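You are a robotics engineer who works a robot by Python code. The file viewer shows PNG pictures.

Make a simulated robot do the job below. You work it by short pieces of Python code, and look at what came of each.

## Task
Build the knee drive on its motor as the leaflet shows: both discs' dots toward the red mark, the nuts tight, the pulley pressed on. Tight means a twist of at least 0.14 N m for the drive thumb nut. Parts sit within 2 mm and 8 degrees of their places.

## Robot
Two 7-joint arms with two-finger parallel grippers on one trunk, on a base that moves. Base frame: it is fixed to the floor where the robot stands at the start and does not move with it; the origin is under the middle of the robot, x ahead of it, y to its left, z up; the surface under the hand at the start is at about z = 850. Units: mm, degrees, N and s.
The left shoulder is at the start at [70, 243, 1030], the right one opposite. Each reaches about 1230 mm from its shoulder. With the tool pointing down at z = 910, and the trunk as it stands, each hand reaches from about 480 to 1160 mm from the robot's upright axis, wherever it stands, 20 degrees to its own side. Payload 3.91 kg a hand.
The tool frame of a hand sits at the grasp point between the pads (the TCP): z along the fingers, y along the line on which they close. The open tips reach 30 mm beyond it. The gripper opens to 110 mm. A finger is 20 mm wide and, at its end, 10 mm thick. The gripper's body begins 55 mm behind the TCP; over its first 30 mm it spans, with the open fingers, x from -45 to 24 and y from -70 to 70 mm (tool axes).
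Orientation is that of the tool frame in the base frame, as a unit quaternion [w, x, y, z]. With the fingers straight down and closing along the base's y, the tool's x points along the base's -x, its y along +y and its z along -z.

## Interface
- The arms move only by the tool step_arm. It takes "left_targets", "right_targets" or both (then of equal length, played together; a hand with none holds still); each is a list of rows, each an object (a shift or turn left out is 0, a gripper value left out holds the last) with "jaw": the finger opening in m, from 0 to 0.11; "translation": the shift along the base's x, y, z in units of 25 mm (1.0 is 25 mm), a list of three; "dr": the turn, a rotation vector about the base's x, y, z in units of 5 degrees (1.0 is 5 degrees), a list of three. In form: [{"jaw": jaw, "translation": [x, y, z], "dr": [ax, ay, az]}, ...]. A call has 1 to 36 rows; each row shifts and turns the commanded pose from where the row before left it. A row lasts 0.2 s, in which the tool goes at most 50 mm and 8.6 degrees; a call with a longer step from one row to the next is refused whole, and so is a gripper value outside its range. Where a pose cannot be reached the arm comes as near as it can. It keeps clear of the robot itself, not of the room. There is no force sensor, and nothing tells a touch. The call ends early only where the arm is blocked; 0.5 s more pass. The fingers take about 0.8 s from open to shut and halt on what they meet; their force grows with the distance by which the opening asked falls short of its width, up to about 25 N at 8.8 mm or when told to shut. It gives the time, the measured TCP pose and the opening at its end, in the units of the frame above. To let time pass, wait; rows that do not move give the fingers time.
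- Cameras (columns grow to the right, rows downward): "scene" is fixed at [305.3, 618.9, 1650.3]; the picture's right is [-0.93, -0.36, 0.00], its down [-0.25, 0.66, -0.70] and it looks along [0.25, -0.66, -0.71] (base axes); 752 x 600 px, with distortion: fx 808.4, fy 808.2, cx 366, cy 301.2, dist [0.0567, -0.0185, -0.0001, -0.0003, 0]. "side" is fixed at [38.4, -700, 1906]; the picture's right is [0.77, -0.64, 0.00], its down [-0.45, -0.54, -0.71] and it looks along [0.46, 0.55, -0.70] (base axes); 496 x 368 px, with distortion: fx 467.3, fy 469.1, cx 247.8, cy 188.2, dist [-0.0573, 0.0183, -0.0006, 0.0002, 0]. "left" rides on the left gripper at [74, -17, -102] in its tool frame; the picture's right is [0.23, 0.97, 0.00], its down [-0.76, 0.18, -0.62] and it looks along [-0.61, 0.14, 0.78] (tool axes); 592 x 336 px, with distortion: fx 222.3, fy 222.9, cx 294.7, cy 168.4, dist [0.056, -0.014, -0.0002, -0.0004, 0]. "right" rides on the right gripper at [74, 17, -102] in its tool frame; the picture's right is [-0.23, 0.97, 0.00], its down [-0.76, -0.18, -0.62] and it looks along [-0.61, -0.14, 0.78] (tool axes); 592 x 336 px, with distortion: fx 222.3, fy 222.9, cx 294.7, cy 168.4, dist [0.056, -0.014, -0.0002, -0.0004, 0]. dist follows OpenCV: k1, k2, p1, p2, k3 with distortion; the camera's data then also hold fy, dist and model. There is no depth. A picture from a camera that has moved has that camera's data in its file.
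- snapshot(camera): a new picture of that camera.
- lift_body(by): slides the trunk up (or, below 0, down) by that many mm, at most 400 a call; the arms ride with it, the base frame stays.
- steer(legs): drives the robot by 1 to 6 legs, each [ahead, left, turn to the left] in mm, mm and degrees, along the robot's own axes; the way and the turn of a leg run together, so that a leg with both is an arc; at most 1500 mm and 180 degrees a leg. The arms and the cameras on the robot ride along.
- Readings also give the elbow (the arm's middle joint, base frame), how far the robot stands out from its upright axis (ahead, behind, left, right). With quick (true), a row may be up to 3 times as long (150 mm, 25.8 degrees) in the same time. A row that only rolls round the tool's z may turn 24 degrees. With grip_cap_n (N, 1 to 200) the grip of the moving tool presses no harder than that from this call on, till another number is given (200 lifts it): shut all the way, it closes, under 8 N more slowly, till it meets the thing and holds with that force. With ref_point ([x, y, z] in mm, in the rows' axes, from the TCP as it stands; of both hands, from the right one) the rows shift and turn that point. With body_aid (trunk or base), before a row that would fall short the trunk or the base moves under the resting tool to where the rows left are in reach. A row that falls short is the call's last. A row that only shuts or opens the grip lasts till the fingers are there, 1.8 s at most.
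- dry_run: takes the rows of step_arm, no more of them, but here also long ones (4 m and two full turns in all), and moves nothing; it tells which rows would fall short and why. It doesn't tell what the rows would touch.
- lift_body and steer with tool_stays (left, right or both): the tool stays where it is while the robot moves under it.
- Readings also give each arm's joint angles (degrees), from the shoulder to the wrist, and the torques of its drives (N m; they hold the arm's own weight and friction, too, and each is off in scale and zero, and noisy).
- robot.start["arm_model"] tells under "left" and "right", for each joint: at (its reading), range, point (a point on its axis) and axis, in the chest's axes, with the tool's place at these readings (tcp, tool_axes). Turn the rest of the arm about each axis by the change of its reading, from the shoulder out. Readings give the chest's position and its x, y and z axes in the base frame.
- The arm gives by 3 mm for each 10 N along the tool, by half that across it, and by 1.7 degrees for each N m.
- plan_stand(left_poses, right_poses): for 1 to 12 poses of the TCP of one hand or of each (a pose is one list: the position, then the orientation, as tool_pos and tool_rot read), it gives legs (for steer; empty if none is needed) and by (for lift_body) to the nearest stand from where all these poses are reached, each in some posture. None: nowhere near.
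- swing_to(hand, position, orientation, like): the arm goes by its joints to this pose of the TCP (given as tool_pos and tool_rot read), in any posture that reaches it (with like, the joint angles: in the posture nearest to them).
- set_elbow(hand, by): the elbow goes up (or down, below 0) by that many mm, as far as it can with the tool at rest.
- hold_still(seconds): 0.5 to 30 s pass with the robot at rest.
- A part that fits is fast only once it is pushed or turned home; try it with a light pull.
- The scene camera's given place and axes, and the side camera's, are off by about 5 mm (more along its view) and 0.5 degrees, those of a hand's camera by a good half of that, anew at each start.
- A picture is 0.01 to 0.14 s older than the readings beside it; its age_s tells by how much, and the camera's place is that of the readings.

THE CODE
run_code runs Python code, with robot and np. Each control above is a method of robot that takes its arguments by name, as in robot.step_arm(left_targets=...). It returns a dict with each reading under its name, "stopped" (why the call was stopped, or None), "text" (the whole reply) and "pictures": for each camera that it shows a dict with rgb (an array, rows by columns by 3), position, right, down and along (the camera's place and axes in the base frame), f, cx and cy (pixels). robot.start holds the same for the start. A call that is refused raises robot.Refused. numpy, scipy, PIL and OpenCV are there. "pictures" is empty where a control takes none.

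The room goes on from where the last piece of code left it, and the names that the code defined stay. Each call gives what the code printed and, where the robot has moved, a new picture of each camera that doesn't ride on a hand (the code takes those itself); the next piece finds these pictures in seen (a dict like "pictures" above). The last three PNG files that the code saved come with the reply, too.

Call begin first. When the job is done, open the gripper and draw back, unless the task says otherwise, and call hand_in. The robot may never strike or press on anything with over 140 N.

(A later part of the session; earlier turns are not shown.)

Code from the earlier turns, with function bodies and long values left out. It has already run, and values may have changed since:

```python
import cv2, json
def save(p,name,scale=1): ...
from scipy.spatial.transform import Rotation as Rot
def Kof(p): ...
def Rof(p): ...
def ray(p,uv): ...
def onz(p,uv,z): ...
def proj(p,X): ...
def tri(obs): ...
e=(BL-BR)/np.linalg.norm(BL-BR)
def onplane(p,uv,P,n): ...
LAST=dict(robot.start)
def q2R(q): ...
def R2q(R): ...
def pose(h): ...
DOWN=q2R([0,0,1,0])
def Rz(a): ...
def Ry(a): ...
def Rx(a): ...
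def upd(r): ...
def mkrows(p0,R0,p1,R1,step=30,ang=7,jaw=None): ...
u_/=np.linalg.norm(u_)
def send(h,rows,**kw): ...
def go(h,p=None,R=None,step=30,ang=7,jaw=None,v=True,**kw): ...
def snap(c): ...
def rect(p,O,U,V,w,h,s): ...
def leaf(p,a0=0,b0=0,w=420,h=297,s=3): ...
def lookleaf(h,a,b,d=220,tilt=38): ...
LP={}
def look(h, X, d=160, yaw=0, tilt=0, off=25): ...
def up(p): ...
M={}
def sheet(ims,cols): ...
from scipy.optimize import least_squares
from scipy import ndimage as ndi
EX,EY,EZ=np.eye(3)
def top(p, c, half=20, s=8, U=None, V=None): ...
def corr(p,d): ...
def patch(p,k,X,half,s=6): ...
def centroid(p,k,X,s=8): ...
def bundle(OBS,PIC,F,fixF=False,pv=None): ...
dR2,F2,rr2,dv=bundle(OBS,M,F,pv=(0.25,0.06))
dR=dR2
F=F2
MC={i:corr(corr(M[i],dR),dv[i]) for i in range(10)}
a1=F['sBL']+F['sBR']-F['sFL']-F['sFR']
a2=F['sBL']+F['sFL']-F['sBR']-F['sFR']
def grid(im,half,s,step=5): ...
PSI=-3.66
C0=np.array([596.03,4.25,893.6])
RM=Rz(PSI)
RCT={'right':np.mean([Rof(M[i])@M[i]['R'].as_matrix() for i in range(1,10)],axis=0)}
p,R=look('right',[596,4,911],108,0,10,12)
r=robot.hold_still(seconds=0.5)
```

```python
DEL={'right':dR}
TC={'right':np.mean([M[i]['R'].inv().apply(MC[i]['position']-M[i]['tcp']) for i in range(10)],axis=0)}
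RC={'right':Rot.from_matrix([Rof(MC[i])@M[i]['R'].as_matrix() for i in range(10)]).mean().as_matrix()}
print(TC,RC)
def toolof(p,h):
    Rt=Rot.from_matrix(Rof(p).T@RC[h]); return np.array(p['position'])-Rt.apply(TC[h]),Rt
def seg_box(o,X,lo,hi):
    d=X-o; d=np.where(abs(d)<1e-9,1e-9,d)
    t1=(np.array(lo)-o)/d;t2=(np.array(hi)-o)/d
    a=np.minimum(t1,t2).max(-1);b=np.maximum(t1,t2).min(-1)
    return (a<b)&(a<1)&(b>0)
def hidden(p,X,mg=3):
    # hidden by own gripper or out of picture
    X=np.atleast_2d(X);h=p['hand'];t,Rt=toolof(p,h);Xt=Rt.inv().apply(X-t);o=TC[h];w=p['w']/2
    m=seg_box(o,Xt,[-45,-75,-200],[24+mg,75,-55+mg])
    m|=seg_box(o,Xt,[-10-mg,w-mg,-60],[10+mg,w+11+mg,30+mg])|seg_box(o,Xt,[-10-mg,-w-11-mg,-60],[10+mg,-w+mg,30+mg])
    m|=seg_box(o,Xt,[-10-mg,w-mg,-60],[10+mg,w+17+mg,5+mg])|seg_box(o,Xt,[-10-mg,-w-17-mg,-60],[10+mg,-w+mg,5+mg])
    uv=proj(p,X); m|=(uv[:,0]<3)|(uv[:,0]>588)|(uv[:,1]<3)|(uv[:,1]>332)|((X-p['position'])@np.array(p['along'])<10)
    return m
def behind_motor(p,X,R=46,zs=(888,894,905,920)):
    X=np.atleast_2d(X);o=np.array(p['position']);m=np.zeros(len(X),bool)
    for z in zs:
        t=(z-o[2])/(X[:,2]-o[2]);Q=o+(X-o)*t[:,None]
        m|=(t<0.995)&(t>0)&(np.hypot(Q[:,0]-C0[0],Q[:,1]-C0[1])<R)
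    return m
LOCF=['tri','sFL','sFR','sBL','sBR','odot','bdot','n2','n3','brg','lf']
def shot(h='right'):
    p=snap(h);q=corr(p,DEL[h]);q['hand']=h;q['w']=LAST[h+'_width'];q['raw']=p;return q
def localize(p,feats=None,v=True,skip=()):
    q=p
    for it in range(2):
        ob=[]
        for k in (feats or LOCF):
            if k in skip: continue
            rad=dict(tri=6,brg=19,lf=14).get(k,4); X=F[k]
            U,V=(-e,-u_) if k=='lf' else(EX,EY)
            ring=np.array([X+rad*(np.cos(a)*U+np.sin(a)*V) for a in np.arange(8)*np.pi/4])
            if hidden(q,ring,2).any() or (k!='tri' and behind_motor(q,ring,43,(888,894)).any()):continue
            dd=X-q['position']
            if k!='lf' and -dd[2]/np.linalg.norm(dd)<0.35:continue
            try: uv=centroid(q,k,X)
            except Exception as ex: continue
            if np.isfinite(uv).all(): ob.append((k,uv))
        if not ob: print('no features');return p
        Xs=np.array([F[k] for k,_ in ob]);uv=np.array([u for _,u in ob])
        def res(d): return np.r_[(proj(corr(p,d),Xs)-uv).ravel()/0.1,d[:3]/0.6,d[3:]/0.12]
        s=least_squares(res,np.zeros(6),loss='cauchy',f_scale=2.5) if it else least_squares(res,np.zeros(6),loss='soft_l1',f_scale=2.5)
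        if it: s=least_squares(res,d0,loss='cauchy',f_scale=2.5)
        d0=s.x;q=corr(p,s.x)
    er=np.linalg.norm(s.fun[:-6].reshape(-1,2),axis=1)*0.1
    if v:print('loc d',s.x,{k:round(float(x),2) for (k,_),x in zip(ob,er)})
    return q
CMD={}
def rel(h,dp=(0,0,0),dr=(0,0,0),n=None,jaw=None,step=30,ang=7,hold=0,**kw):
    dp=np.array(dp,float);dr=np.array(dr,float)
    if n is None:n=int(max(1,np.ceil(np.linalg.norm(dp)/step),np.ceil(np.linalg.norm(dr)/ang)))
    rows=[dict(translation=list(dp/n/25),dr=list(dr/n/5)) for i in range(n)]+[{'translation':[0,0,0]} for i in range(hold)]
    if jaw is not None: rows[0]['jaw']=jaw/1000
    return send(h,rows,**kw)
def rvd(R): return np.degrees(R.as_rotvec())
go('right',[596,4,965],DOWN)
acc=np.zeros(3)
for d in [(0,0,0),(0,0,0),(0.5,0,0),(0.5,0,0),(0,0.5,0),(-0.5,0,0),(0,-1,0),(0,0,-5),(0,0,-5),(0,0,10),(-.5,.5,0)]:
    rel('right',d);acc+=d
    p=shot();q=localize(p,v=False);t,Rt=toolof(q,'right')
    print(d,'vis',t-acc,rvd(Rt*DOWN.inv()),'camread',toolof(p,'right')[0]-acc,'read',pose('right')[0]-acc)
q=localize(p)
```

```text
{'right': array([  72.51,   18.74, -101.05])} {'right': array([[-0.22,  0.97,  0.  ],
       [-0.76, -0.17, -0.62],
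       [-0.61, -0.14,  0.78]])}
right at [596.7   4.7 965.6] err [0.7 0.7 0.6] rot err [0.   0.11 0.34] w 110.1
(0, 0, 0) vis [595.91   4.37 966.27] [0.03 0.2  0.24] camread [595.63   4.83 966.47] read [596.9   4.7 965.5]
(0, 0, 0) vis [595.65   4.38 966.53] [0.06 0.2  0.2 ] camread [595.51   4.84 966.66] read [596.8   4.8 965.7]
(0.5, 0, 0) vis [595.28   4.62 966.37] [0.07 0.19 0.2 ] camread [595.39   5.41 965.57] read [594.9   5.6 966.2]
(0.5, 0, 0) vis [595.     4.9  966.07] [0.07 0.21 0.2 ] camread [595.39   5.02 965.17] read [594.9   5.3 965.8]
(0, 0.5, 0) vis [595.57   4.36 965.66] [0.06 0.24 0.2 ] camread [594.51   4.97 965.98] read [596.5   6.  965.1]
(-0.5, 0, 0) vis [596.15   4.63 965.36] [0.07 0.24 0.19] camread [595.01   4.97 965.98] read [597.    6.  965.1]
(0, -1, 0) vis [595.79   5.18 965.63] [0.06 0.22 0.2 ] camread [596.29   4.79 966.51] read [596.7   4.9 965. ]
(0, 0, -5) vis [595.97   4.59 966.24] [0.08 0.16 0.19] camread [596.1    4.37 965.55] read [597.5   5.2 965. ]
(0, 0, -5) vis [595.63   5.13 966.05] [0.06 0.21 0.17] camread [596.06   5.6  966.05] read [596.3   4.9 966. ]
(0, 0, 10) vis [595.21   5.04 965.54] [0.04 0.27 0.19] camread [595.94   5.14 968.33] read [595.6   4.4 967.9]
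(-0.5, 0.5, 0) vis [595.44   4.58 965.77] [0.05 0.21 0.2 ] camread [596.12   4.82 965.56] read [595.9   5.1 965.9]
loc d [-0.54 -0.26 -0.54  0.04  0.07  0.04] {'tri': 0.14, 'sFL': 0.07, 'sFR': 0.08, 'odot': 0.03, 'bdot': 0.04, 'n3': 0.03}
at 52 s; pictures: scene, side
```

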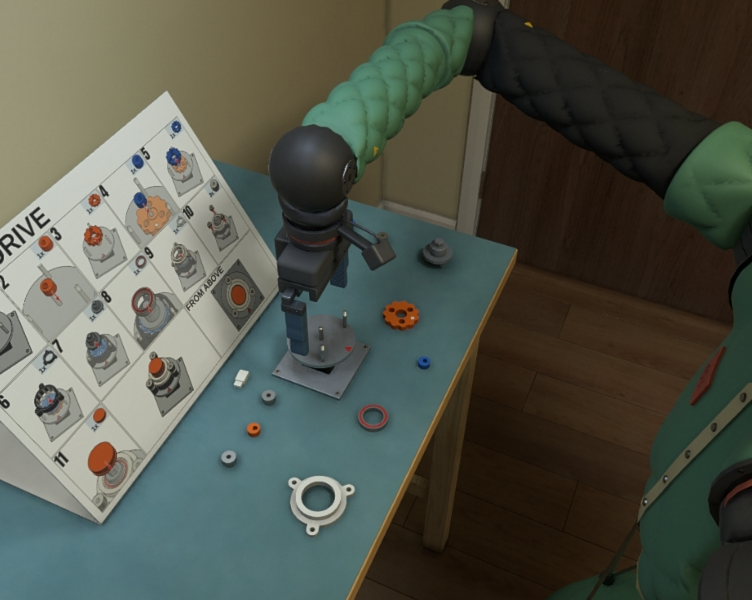

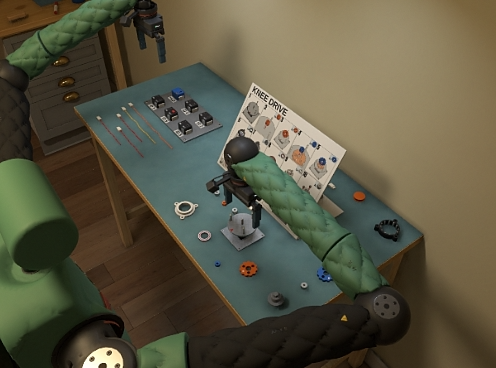

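```python
p,R=look('right',[596,4,911],112,0,10,12)
p[1]=-1
go('right',p+[0,0,50],R);go('right',p,R,step=15)
V1=localize(shot());save(V1,'a.png',2.5)
save(sheet([grid(top(V1,[C0[0],C0[1],z],8,40),8,40,1) for z in(911,)]+[top(V1,[C0[0],C0[1],911],8,40)],2),'b.png')
```

```text
right at [648.2  -1.1 958.7] err [ 0.93 -0.1  -0.38] rot err [-0.34 -0.13  0.03] w 110.1
right at [646.6  -0.8 906.9] err [-0.67  0.2  -2.18] rot err [0.02 0.1  0.23] w 110.1
loc d [ 0.02  0.51 -1.68 -0.05  0.05 -0.05] {'sBL': 0.08, 'bdot': 0.0, 'n2': 0.06}
at 54 s; pictures: scene, side, a.png, b.png
```

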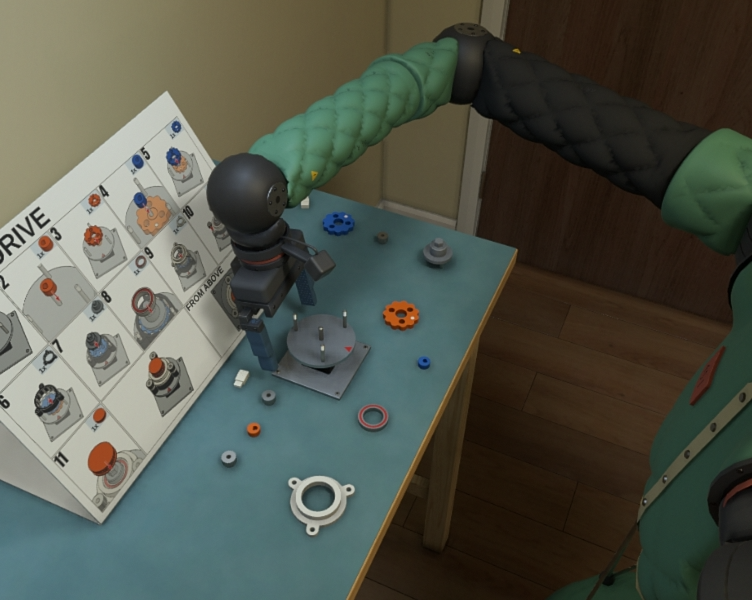

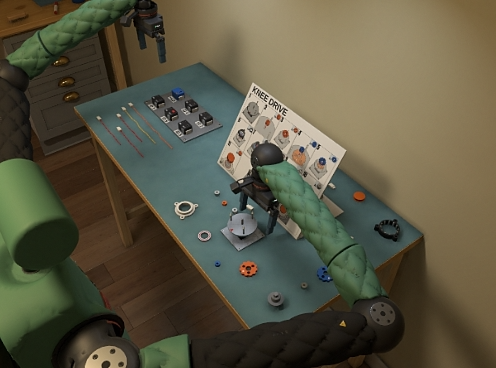

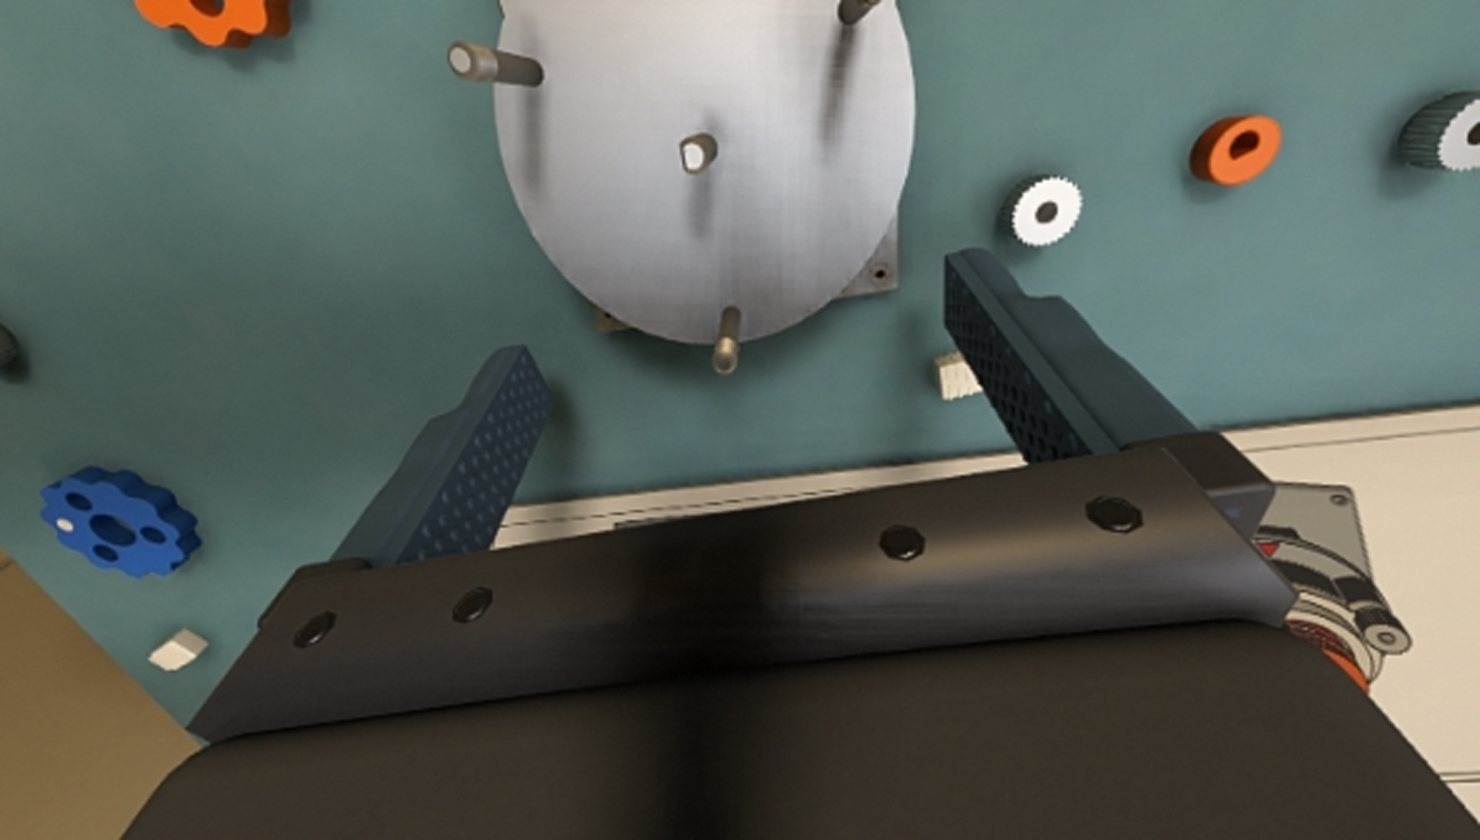

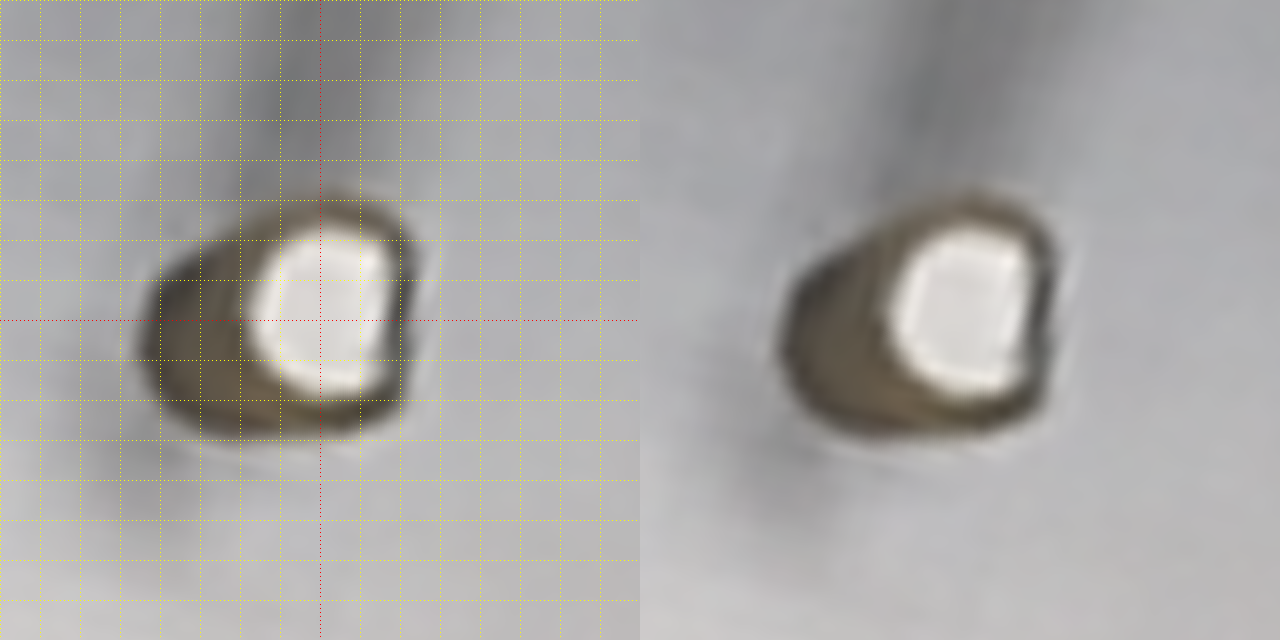

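```python
def fromtop(p,c,half,s,ij): return proj(p,np.array(c)+((ij[0])/s-half)*(-EY)+((ij[1])/s-half)*(-EX))
c=[C0[0],C0[1],893.5]
for name,pts in dict(shaft={1:(419,395),5:(438,387),6:(434,424),4:(428,217)},sL={1:(129,542),5:(159,533),6:(155,584)},sR={1:(709,580),6:(737,620),4:(740,330)},sB={1:(451,60),6:(477,97)}).items():
    X,er=tri([(MC[i],fromtop(MC[i],c,50,8,ij)) for i,ij in pts.items()]);print(name,X,RM.inv().apply(X-C0),er)
print('ocam',tri([(V1,(1241/2.5,148/2.5)),(MC[9],((1293-770)/1.3,(1280-1196)/1.3)),(MC[2],(495/1.3,(524-299)/1.3))]))
print('bcam',tri([(MC[5],((969-770)/1.3,(670-598)/1.3)),(MC[9],((1040-770)/1.3,(1235-1196)/1.3)),(MC[7],((1119-770)/1.3,(1133-897)/1.3))]))
rel('right',(0,0,60))
p,R=look('right',[627,134,858],160,0,5,14);print(p)
go('right',p+[0,0,60],R);go('right',p,R,step=15)
V2=localize(shot());save(V2,'a.png',2.5)
save(grid(top(V2,[627,134,857],14,25),14,25,2),'b.png')
```

```text
shaft [596.15   4.71 915.15] [ 0.09  0.47 21.55] [array([ 0.2, -0.1]), array([-0.2,  0.1]), array([0.2, 0.3]), array([ 0.2, -0.1])]
sL [580.33  36.34 923.51] [-17.72  31.02  29.91] [array([-0.1, -0.1]), array([0.1, 0.1]), array([-0. , -0.1])]
sR [576.38 -25.37 923.15] [-17.72 -30.82  29.55] [array([-0. ,  0.1]), array([-0. ,  0.1]), array([ 0.1, -0.1])]
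sB [631.74   2.11 922.87] [35.77  0.14 29.27] [array([ 0., -0.]), array([0., 0.])]
ocam (array([628.63, 134.45, 854.6 ]), [array([-0.1, -0.5]), array([-0. ,  0.2]), array([0. , 0.2])])
bcam (array([471.3 , -38.2 , 853.28]), [array([-0.3, -0.3]), array([0.2, 0.2]), array([0.1, 0.1])])
[666.92 132.92 907.18]
right at [666.9 132.6 967.9] err [-0.02 -0.32  0.72] rot err [-0.13 -0.19 -0.34] w 110.1
right at [667.4 133.1 908.2] err [0.48 0.18 1.02] rot err [ 0.56  0.04 -0.25] w 110.1
loc d [-0.71  0.16 -1.14  0.02 -0.14  0.02] {'sBL': 0.04, 'n2': 0.04, 'n3': 0.01}
at 57 s; pictures: scene, side, a.png, b.png
```

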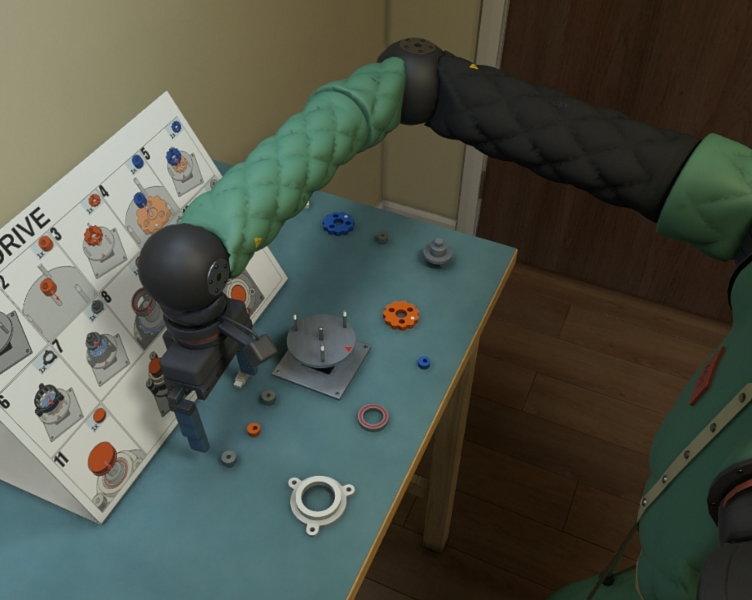

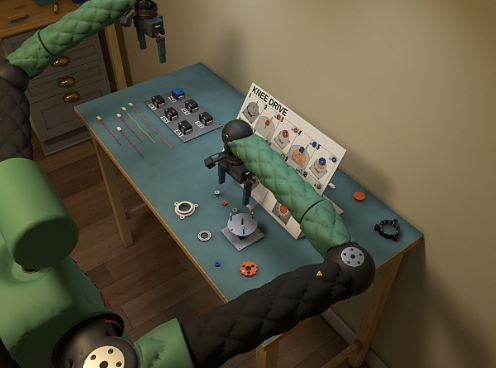

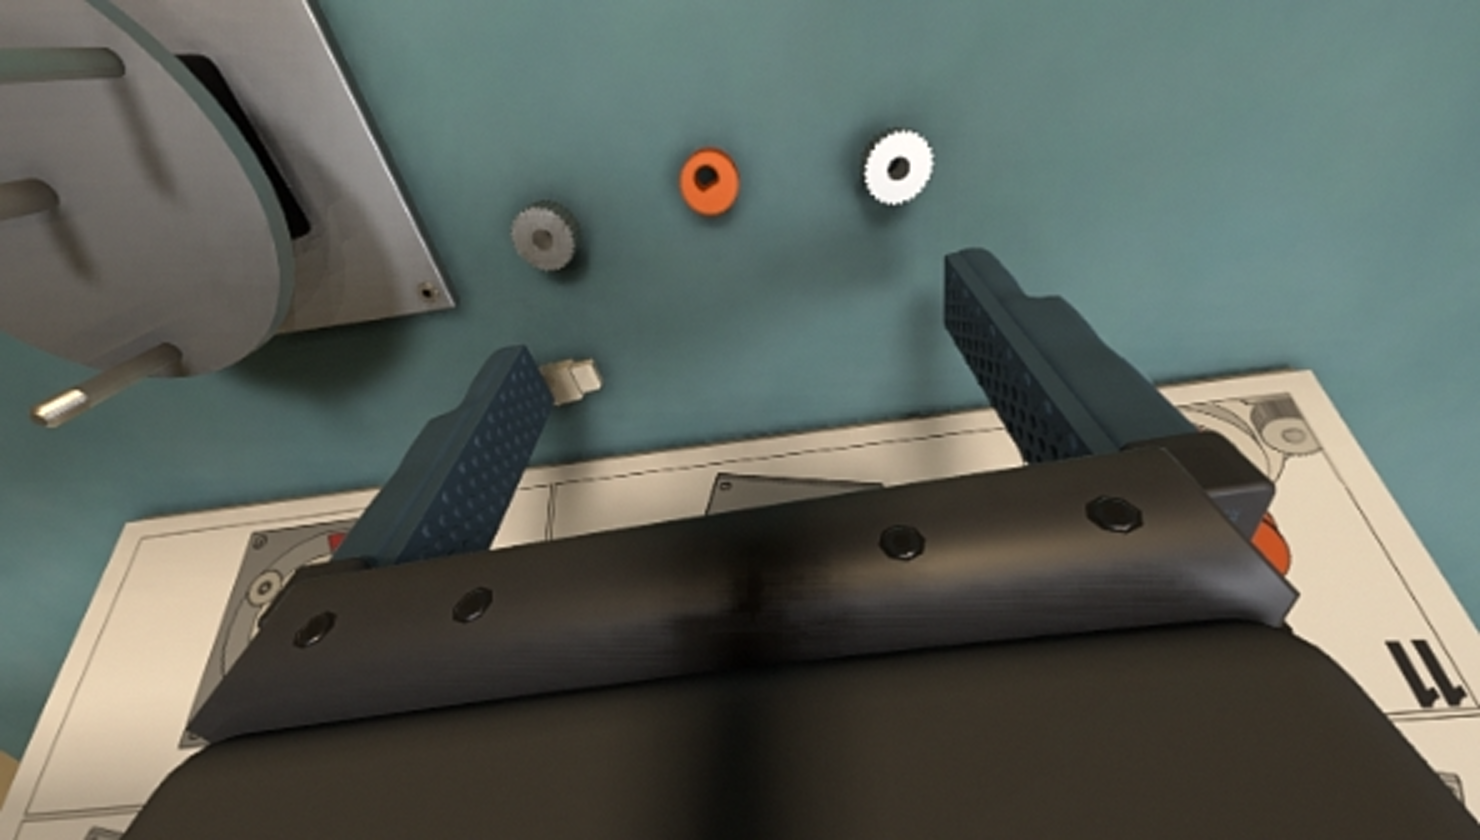

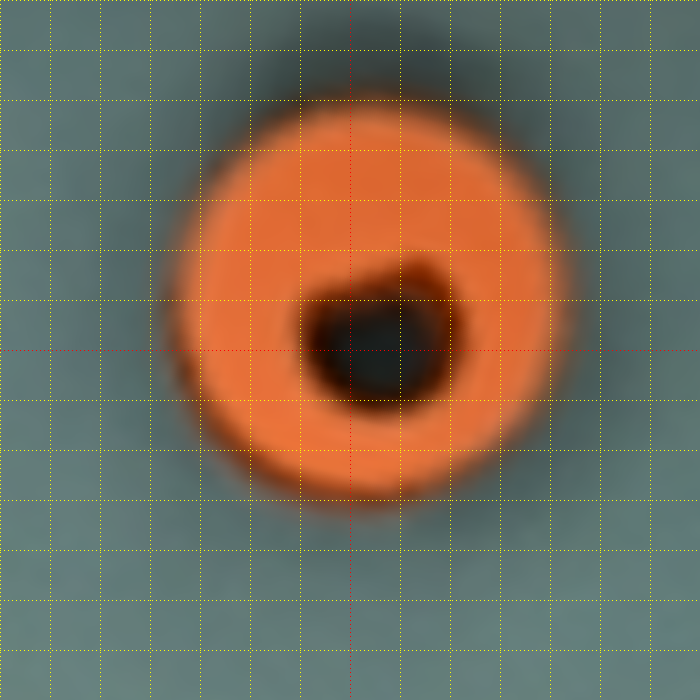

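```python
def toolcam(p):
    h=p['hand'];q=dict(p);q['position']=TC[h].copy();q['right'],q['down'],q['along']=RC[h];return q
q=toolcam(V2)
# inner faces of the fingers, rectified
ims=[]
for sgn in(1,-1):
    im=rect(q,np.array([-20,sgn*55.05,-5.]),EX,EZ,40,40,18)
    im=(255*(im/255.)**0.6).astype('u1')
    ims.append(grid(im,20,18,5))
save(np.hstack(ims),'a.png')
```

```text
at 57 s; pictures: a.png
```

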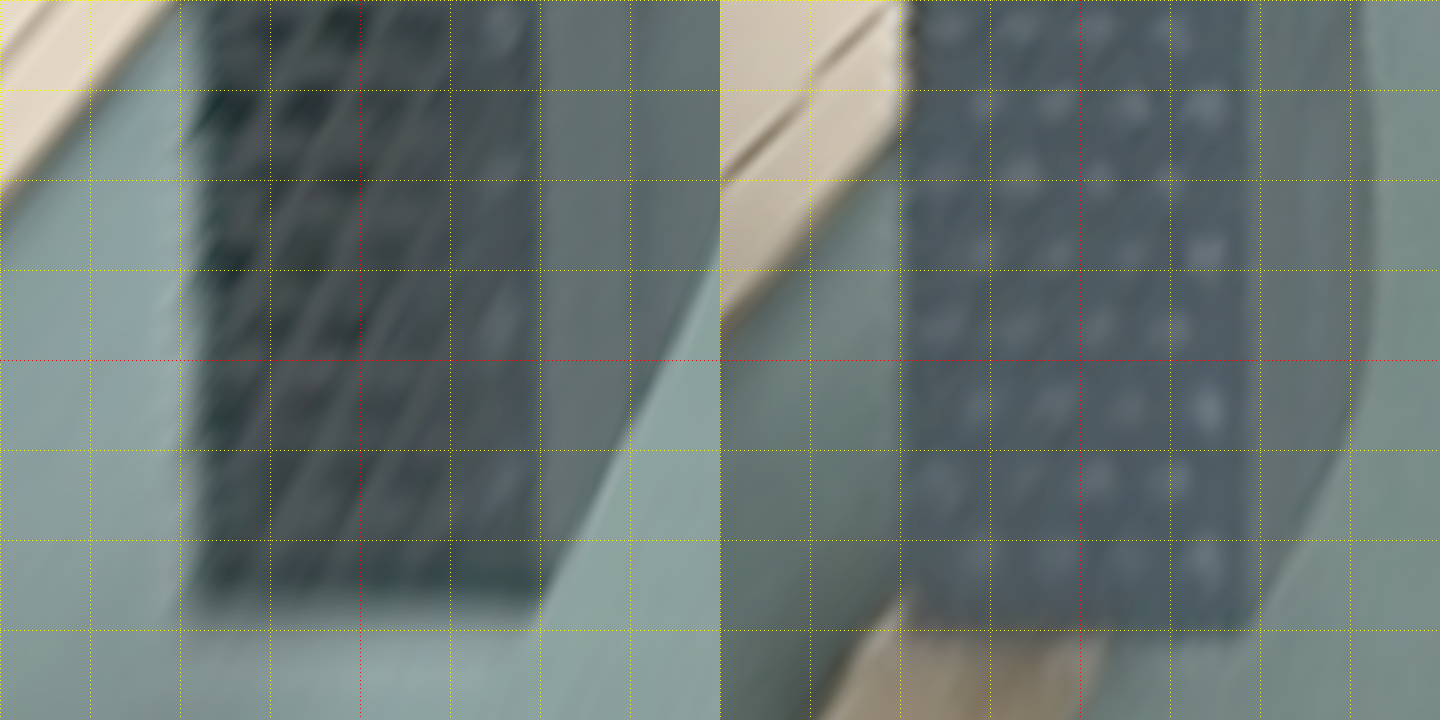

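```python
def circ(c,r,n=48,a0=0,a1=360):
    a=np.radians(a0+(np.arange(n)+.5)/n*(a1-a0));N=np.c_[np.cos(a),np.sin(a),0*a]
    return np.array(c,float)+r*N,N
def line(A,B,n,N):
    t=(np.arange(n)+.5)/n;return np.array(A)+(np.array(B,float)-A)*t[:,None],np.tile(np.array(N,float),(n,1))
def cat(*L): return np.vstack([l[0] for l in L]),np.vstack([l[1] for l in L])
def neg(l): return l[0],-l[1]
def place(l,c,yaw,tilt=(0,0)):
    R=Rot.from_rotvec(np.radians([tilt[0],tilt[1],0]))*Rz(yaw);return R.apply(l[0])+np.array(c,float),R.apply(l[1])
def chan(p,w):
    im=p['rgb'].astype('f4')
    if callable(w): return w(im)
    return im@np.array(w,'f4')
def edges(p,G,X,N,rng,pol):
    uv=proj(p,X);T=np.cross(EZ,N);T[np.linalg.norm(T,axis=1)<1e-6]=EX
    t2=proj(p,X+0.1*T)-uv;n2=np.c_[t2[:,1],-t2[:,0]];n2/=np.linalg.norm(n2,axis=1)[:,None]+1e-12
    sg=np.sign(((proj(p,X+0.1*N)-uv)*n2).sum(1));n2*=sg[:,None]
    s=np.arange(-rng-1,rng+1.01,0.1)
    P=uv[:,None]+s[None,:,None]*n2[:,None]
    val=ndi.map_coordinates(G,[P[...,1],P[...,0]],order=3,mode='nearest')
    val=ndi.gaussian_filter1d(val,3,axis=1,order=1)*10
    sc=(-val*pol) if pol else abs(val)
    sc=sc[:,10:-10];s=s[10:-10]
    j=np.argmax(sc*np.exp(-0.3*(s/rng)**2),axis=1)
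    for k in range(3):
        jj=np.clip(j,1,len(s)-2);I=np.arange(len(j));j=np.where(sc[I,jj+1]>sc[I,jj],jj+1,np.where(sc[I,jj-1]>sc[I,jj],jj-1,jj))
    ok=(j>0)&(j<len(s)-1)
    return uv+s[j][:,None]*n2,n2,sc[np.arange(len(j)),j]*ok
def efit(pics,model,x0,w=(1,0,0),pol=1,rngs=(3,2,1.2,1),prior=None,minc=6,mask=None,v=True,mg=1.5):
    # model(x)->(points,normals); pol=1: channel falls along the normal
    x=np.array(x0,float);x00=x.copy();Gs=[chan(p,w) for p in pics]
    for rng in rngs:
        X,N=model(x);D=[]
        for p,G in zip(pics,Gs):
            m,n2,sc=edges(p,G,X,N,rng,pol);ok=sc>minc
            if 'hand' in p: ok&=~hidden(p,X,mg)
            if mask: ok&=~mask(p,X,N)
            D.append((m,n2,ok))
        def res(x):
            X,N=model(x)
            r=np.concatenate([(((proj(p,X)-m)*n2).sum(1))[ok] for p,(m,n2,ok) in zip(pics,D)])
            if prior is not None: r=np.r_[r,(x-x00)/np.array(prior)*0.2]
            return r
        s=least_squares(res,x,loss='cauchy',f_scale=max(0.2,rng/5));x=s.x
    n=sum(d[2].sum() for d in D)
    if v:print('fit',x,'n',n,'mad',round(float(np.median(abs(s.fun[:n]))),3))
    return x
def overlay(p,X,c,half,s,col=(0,255,0),gamma=1):
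    im=top(p,c,half,s)
    if gamma!=1: im=(255*(im/255.)**gamma).astype('u1')
    o=np.array(p['position']);X=np.atleast_2d(X);Q=o+(X-o)*((c[2]-o[2])/(X[:,2]-o[2]))[:,None]
    for q in Q:
        cv2.circle(im,(int(((c[1]-q[1])+half)*s*16-8),int(((c[0]-q[0])+half)*s*16-8)),24,col,-1,cv2.LINE_AA,4)
    return im
def camshape(R,rh,fl,ecc):
    # origin at the cam's outer centre; flat faces +x; hole centre at (-ecc,0)
    a=np.degrees(np.arccos(min(.99,fl/rh)));hy=rh*np.sin(np.radians(a))
    return cat(circ([0,0,0],R,48),neg(circ([-ecc,0,0],rh,24,a+12,360-a-12)),line([fl-ecc,-hy*.7,0],[fl-ecc,hy*.7,0],8,[-1,0,0]))
mod=lambda x:place(camshape(*x[4:8]),x[:3],x[3])
x=efit([V2,V1,MC[9],MC[1],MC[2]],mod,[629,133.2,858,18,7.7,3.3,2.3,1.4])
x2=efit([V2],mod,x,prior=[9,9,.001,99,9,9,9,9])
save(np.hstack([overlay(p,mod(x)[0],x[:3],12,25) for p in(V2,V1)]),'a.png')
```

```text
fit [628.89 133.2  857.56  16.63   7.55   3.18   2.2    1.41] n 400 mad 0.098
fit [628.96 133.22 857.56  18.5    7.54   3.21   2.24   1.45] n 80 mad 0.006
at 57 s; pictures: a.png
```

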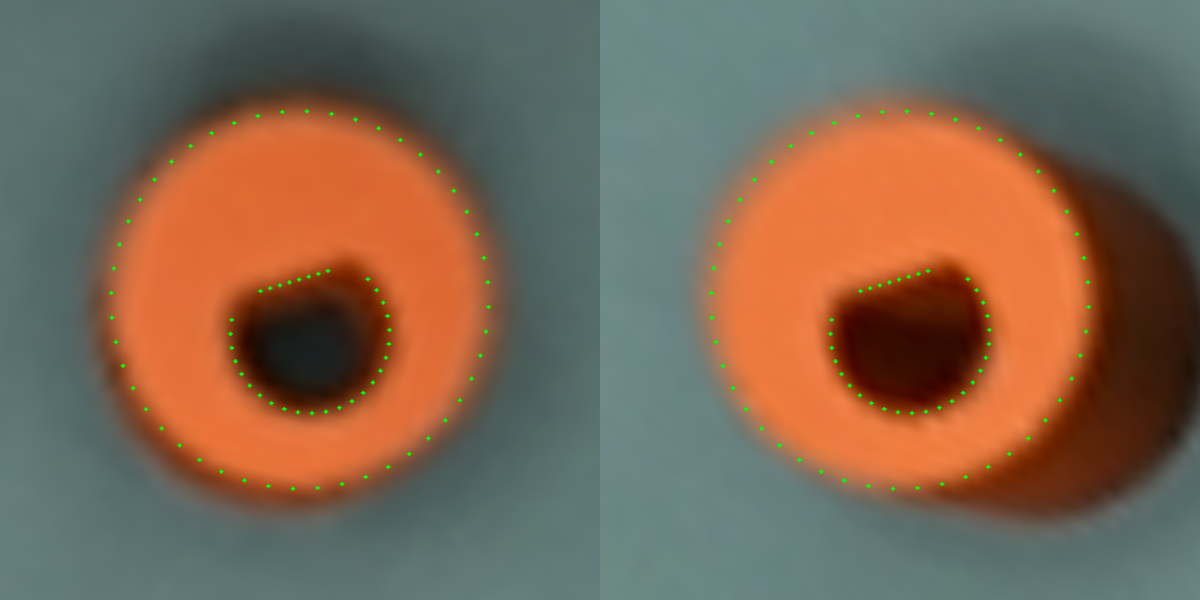

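```python
OC=np.array([628.95,133.22,857.7]);OCY=18.0;OCS=(7.55,3.2,2.23,1.45)
def Y(a): return Rz(a)*DOWN
def yawof(R): 
    v=(R*DOWN.inv()).apply(EX);return np.degrees(np.arctan2(v[1],v[0]))
def vis(h='right',v=False,**k):
    q=localize(shot(h),v=v,**k);t,R=toolof(q,h);return q,t,R
def servo(h,P,R,tol=0.25,n=4,gain=0.8,v=True,atol=0.2,**k):
    for i in range(n+1):
        q,t,Rt=vis(h,**k);d=np.array(P)-t;dr=rvd(R*Rt.inv())
        if (np.linalg.norm(d[:2])<tol and abs(d[2])<2*tol and np.abs(dr).max()<atol) or i==n:break
        g=1 if np.linalg.norm(d)>2 else gain
        rel(h,d*g,dr*g,step=15)
    if v:print('servo',i,'left over',d,dr)
    return q,t,Rt
rel('right',(0,0,50))
print(robot.dry_run(right_targets=mkrows(*pose('right'),[629,133,920],Y(70)))['text'])
go('right',[629,133,950],Y(70),jaw=30)
go('right',[629,133,905],Y(70),step=15)
print(LAST['right_joint angles'])
q,t,Rt=servo('right',[OC[0],OC[1],900],Y(70));localize(q)
modc=lambda x:place(camshape(*OCS),[x[0],x[1],857.7],x[2])
x=efit([q],modc,[OC[0],OC[1],OCY]);print(t)
save(q,'a.png',2)
```

```text
every row is in reach
right at [629.7 131.7 950.1] err [ 0.7 -1.3  0.1] rot err [ 0.1  -0.35  0.05] w 29.7
right at [627.8 133.2 903.7] err [-1.2  0.2 -1.3] rot err [-0.23  0.12  0.05] w 29.7
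[90.6, 17.2, -82.6, 108.7, -87.4, 97.0, -158.3]
servo 4 left over [-0.12  0.07  0.48] [-0.02  0.01 -0.03]
loc d [-0.01 -0.01 -0.    0.   -0.   -0.  ] {'n2': 0.0}
fit [628.82 132.69  18.89] n 80 mad 0.111
[629.07 133.15 899.52]
at 64 s; pictures: scene, side, a.png
```

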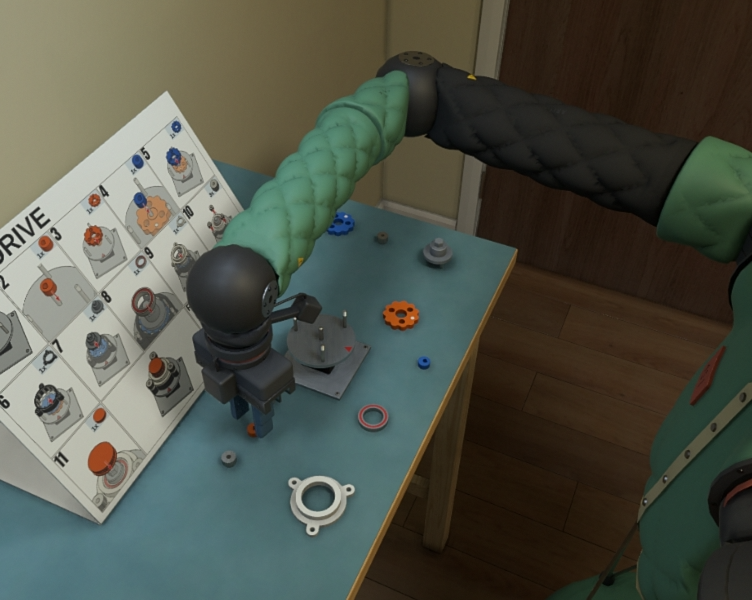

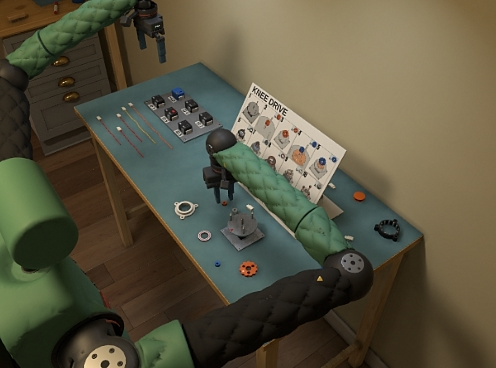

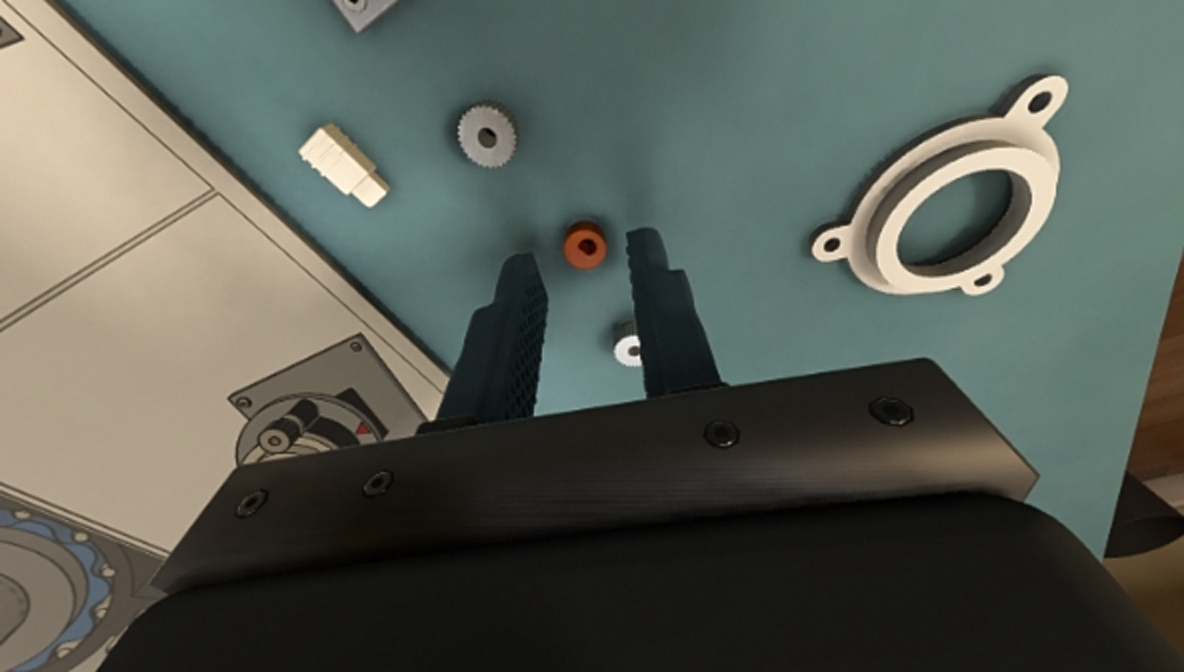

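```python
rel('right',(x[0]-t[0],x[1]-t[1],881.5-t[2]),step=8)
q,t,Rt=vis(v=True);x=efit([q],modc,[OC[0],OC[1],OCY]);print(t,pose('right')[0])
def grip(h,w,**kw):
    r=upd(robot.step_arm(**{h+'_targets':[{'jaw':w/1000}]},**kw));print('width',LAST[h+'_width']);return r
grip('right',0,grip_cap_n=20)
q2,t2,Rt2=vis(v=True);print(t2)
rel('right',(0,0,25),step=10)
q3=shot();print(LAST['right_width'])
def crop(p,c=(295,140),hw=(60,45),s=6,gamma=0.75):
    im=p['rgb'][max(0,c[1]-hw[1]):c[1]+hw[1],c[0]-hw[0]:c[0]+hw[0]]
    im=cv2.resize(im,None,fx=s,fy=s,interpolation=cv2.INTER_CUBIC);return (255*(im/255.)**gamma).astype('u1')
save(np.hstack([crop(a,hw=(40,40)) for a in(q,q2,q3)]),'a.png')
```

```text
loc d [-1.64  0.27 -0.08 -0.02 -0.07 -0.03] {'n2': 0.01}
fit [630.73 133.24   2.87] n 80 mad 0.113
[631.   133.29 881.99] [629.1 134.3 880.6]
width 14.5
loc d [-1.16  0.09 -0.15 -0.   -0.07 -0.03] {'n2': 0.01}
[629.14 133.08 882.36]
14.4
at 67 s; pictures: scene, side, a.png
```

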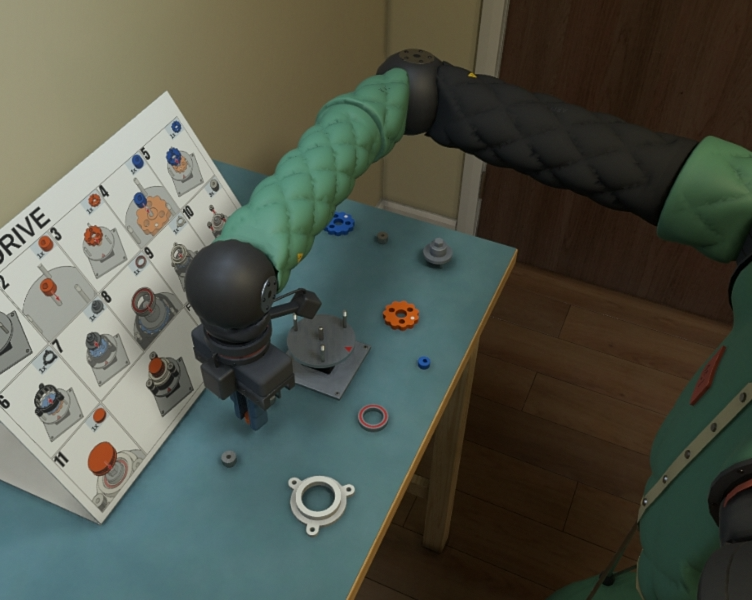

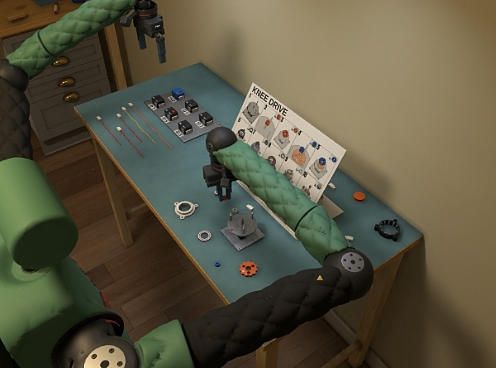

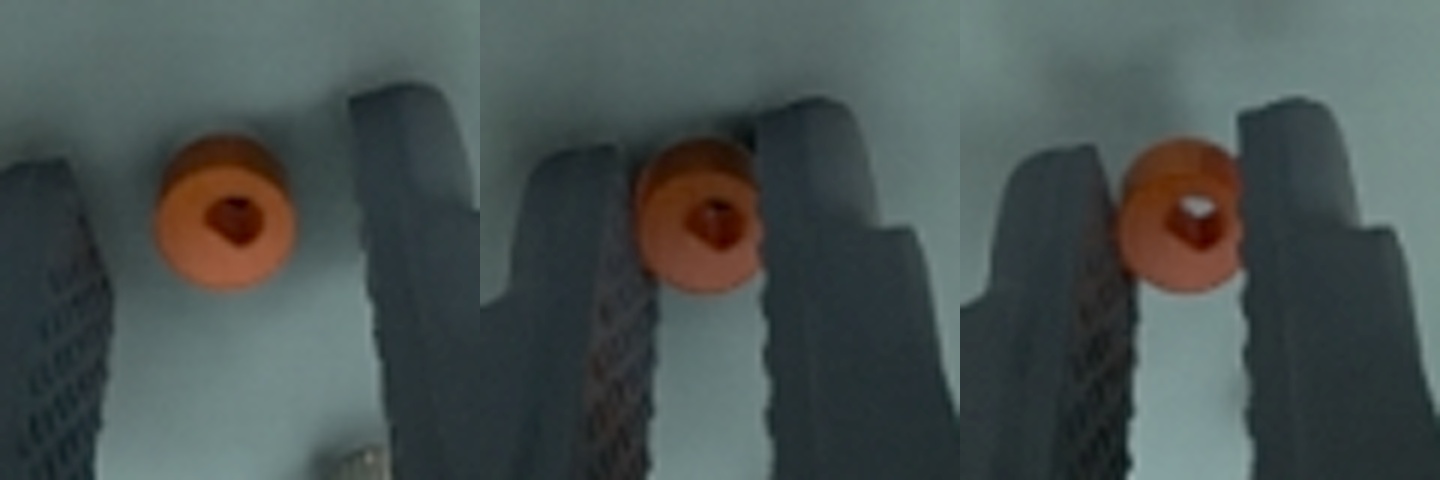

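```python
def inhand(p):
    h=p['hand'];q=dict(p);q['position']=DOWN.apply(TC[h]);q['right'],q['down'],q['along']=RC[h]@DOWN.as_matrix().T;return q
rel('right',(0,0,70))
go('right',[596,4,975],Y(-42))
q4,t,Rt=vis(v=True)
zt=857.7-881.7
def modh(x): return place(camshape(*OCS),[x[0],x[1],zt],x[2])
def nearside(p,X,N): # outer edge on the camera's side, low contrast
    c=X[:48].mean(0);m=np.zeros(len(X),bool);m[:48]=N[:48,0]<-0.3;return m
for a in(q,q2,q3,q4):
    x=efit([inhand(a)],modh,[0,0,-52],mask=nearside,mg=0.5,rngs=(2,1.5,1,1))
save(np.hstack([overlay(inhand(a),modh(x)[0],[0,0,zt],14,20,gamma=.7) for a in(q3,q4)]),'a.png');save(q4,'b.png',2)
```

```text
right at [595.    3.8 974.5] err [-1.  -0.2 -0.5] rot err [-0.11  0.04 -0.2 ] w 14.4
loc d [-0.44 -0.45 -0.02 -0.02  0.09  0.02] {'tri': 0.1, 'sFL': 0.13, 'sFR': 0.04, 'sBL': 0.06, 'odot': 0.07, 'n2': 0.08}
fit [ -0.55   0.21 -71.01] n 60 mad 0.157
fit [ -0.41  -0.05 -85.26] n 40 mad 0.1
fit [ -0.57  -0.11 -94.68] n 31 mad 0.116
fit [ -0.78   0.06 -82.34] n 30 mad 0.103
at 72 s; pictures: scene, side, a.png, b.png
```

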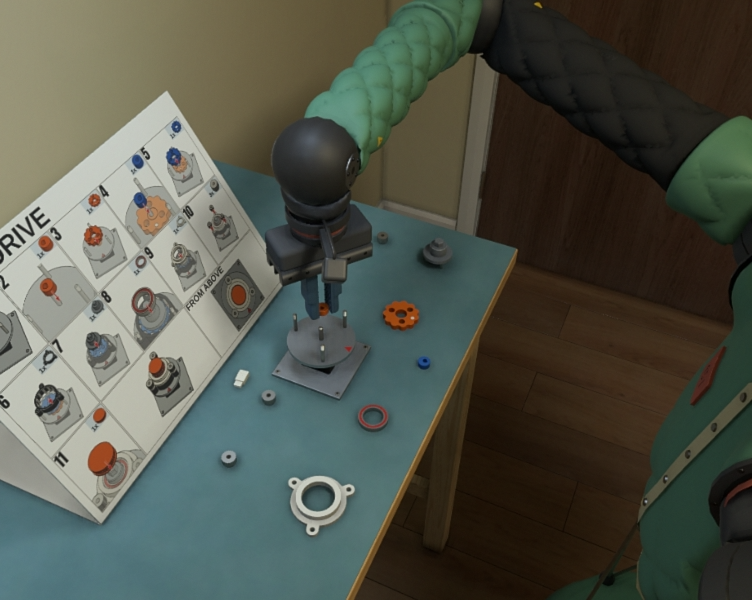

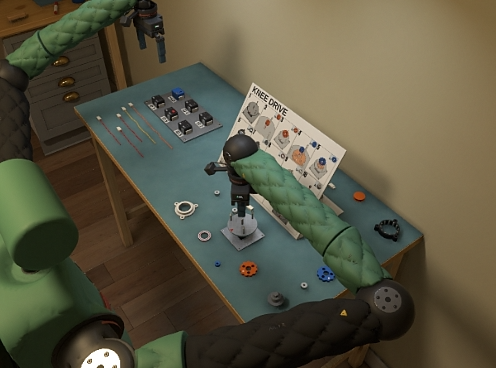

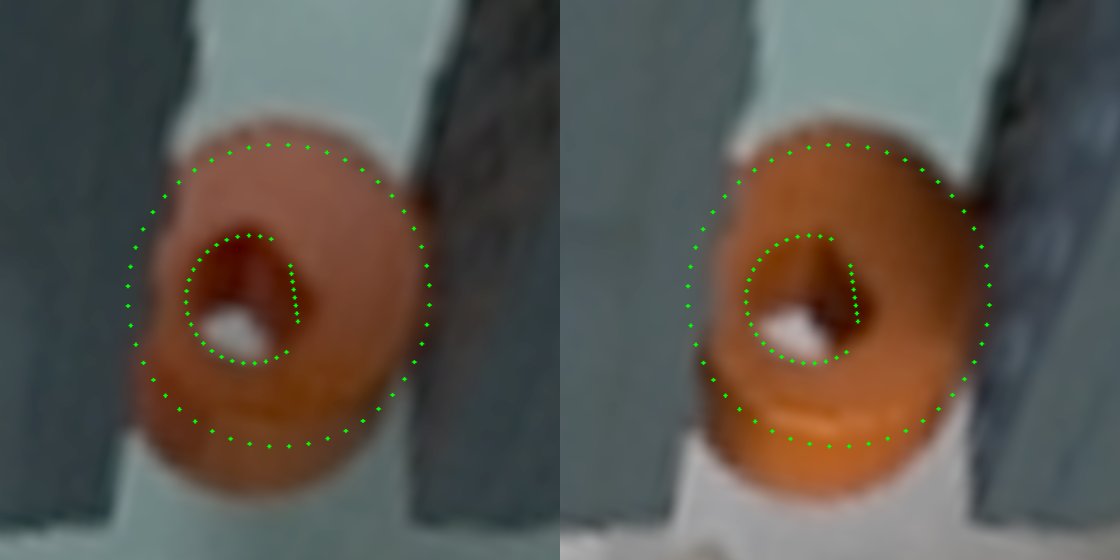

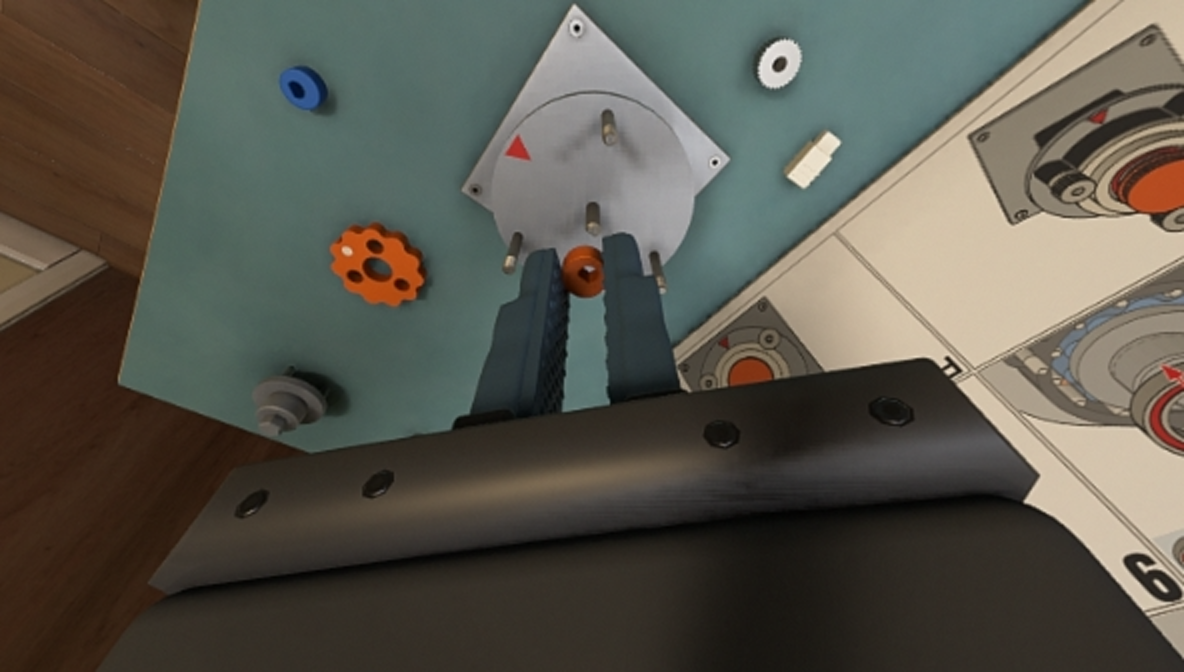

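```python
def silh(c,R,ztop,zbot,o,n=48):
    # silhouette of an upright cylinder seen from o: far top rim + near bottom rim
    X,N=circ([c[0],c[1],ztop],R,n);far=((X-o)[:,:2]*N[:,:2]).sum(1)>0
    X[~far,2]=zbot;return X,N
ORG=lambda im:im[...,0]-0.5*im[...,1]-0.5*im[...,2]
oH=DOWN.apply(TC['right'])
for a in(q,q2,q3,q4):
    x=efit([inhand(a)],lambda x:silh(x,x[2],zt,zt-7.7,oH),[0.4,0,7.55],w=ORG,prior=[9,9,9],mg=0.5,rngs=(2,1.5,1,1),minc=4)
    def mh(y): 
        X,N=place(camshape(*OCS),[y[0],y[1],zt],y[2]);k=np.r_[48:80];return X[k],N[k]
    y=efit([inhand(a)],mh,[x[0],x[1],-52],w=(.3,.6,.1),mask=lambda p,X,N:N[:,0]>0.3,prior=[.1,.1,20],mg=0,rngs=(1.5,1,1),minc=3)
save(np.hstack([overlay(inhand(a),np.vstack([modh([x[0],x[1],-52])[0][48:],silh(x,7.55,zt,zt-7.7,oH)[0]]),[0,0,zt],14,20,gamma=.7) for a in(q2,q3,q4)]),'a.png')
```

```text
fit [-0.03  0.16  7.45] n 48 mad 0.098
fit [ -0.04   0.23 -52.51] n 18 mad 0.017
fit [ 0.41 -0.1   7.53] n 28 mad 0.174
fit [  0.53   0.15 -53.56] n 18 mad 0.086
fit [0.41 0.26 7.51] n 27 mad 0.086
fit [  0.56   0.18 -51.54] n 18 mad 0.078
fit [0.31 0.16 7.39] n 27 mad 0.094
fit [  0.21   0.19 -51.97] n 18 mad 0.153
at 72 s; pictures: a.png
```

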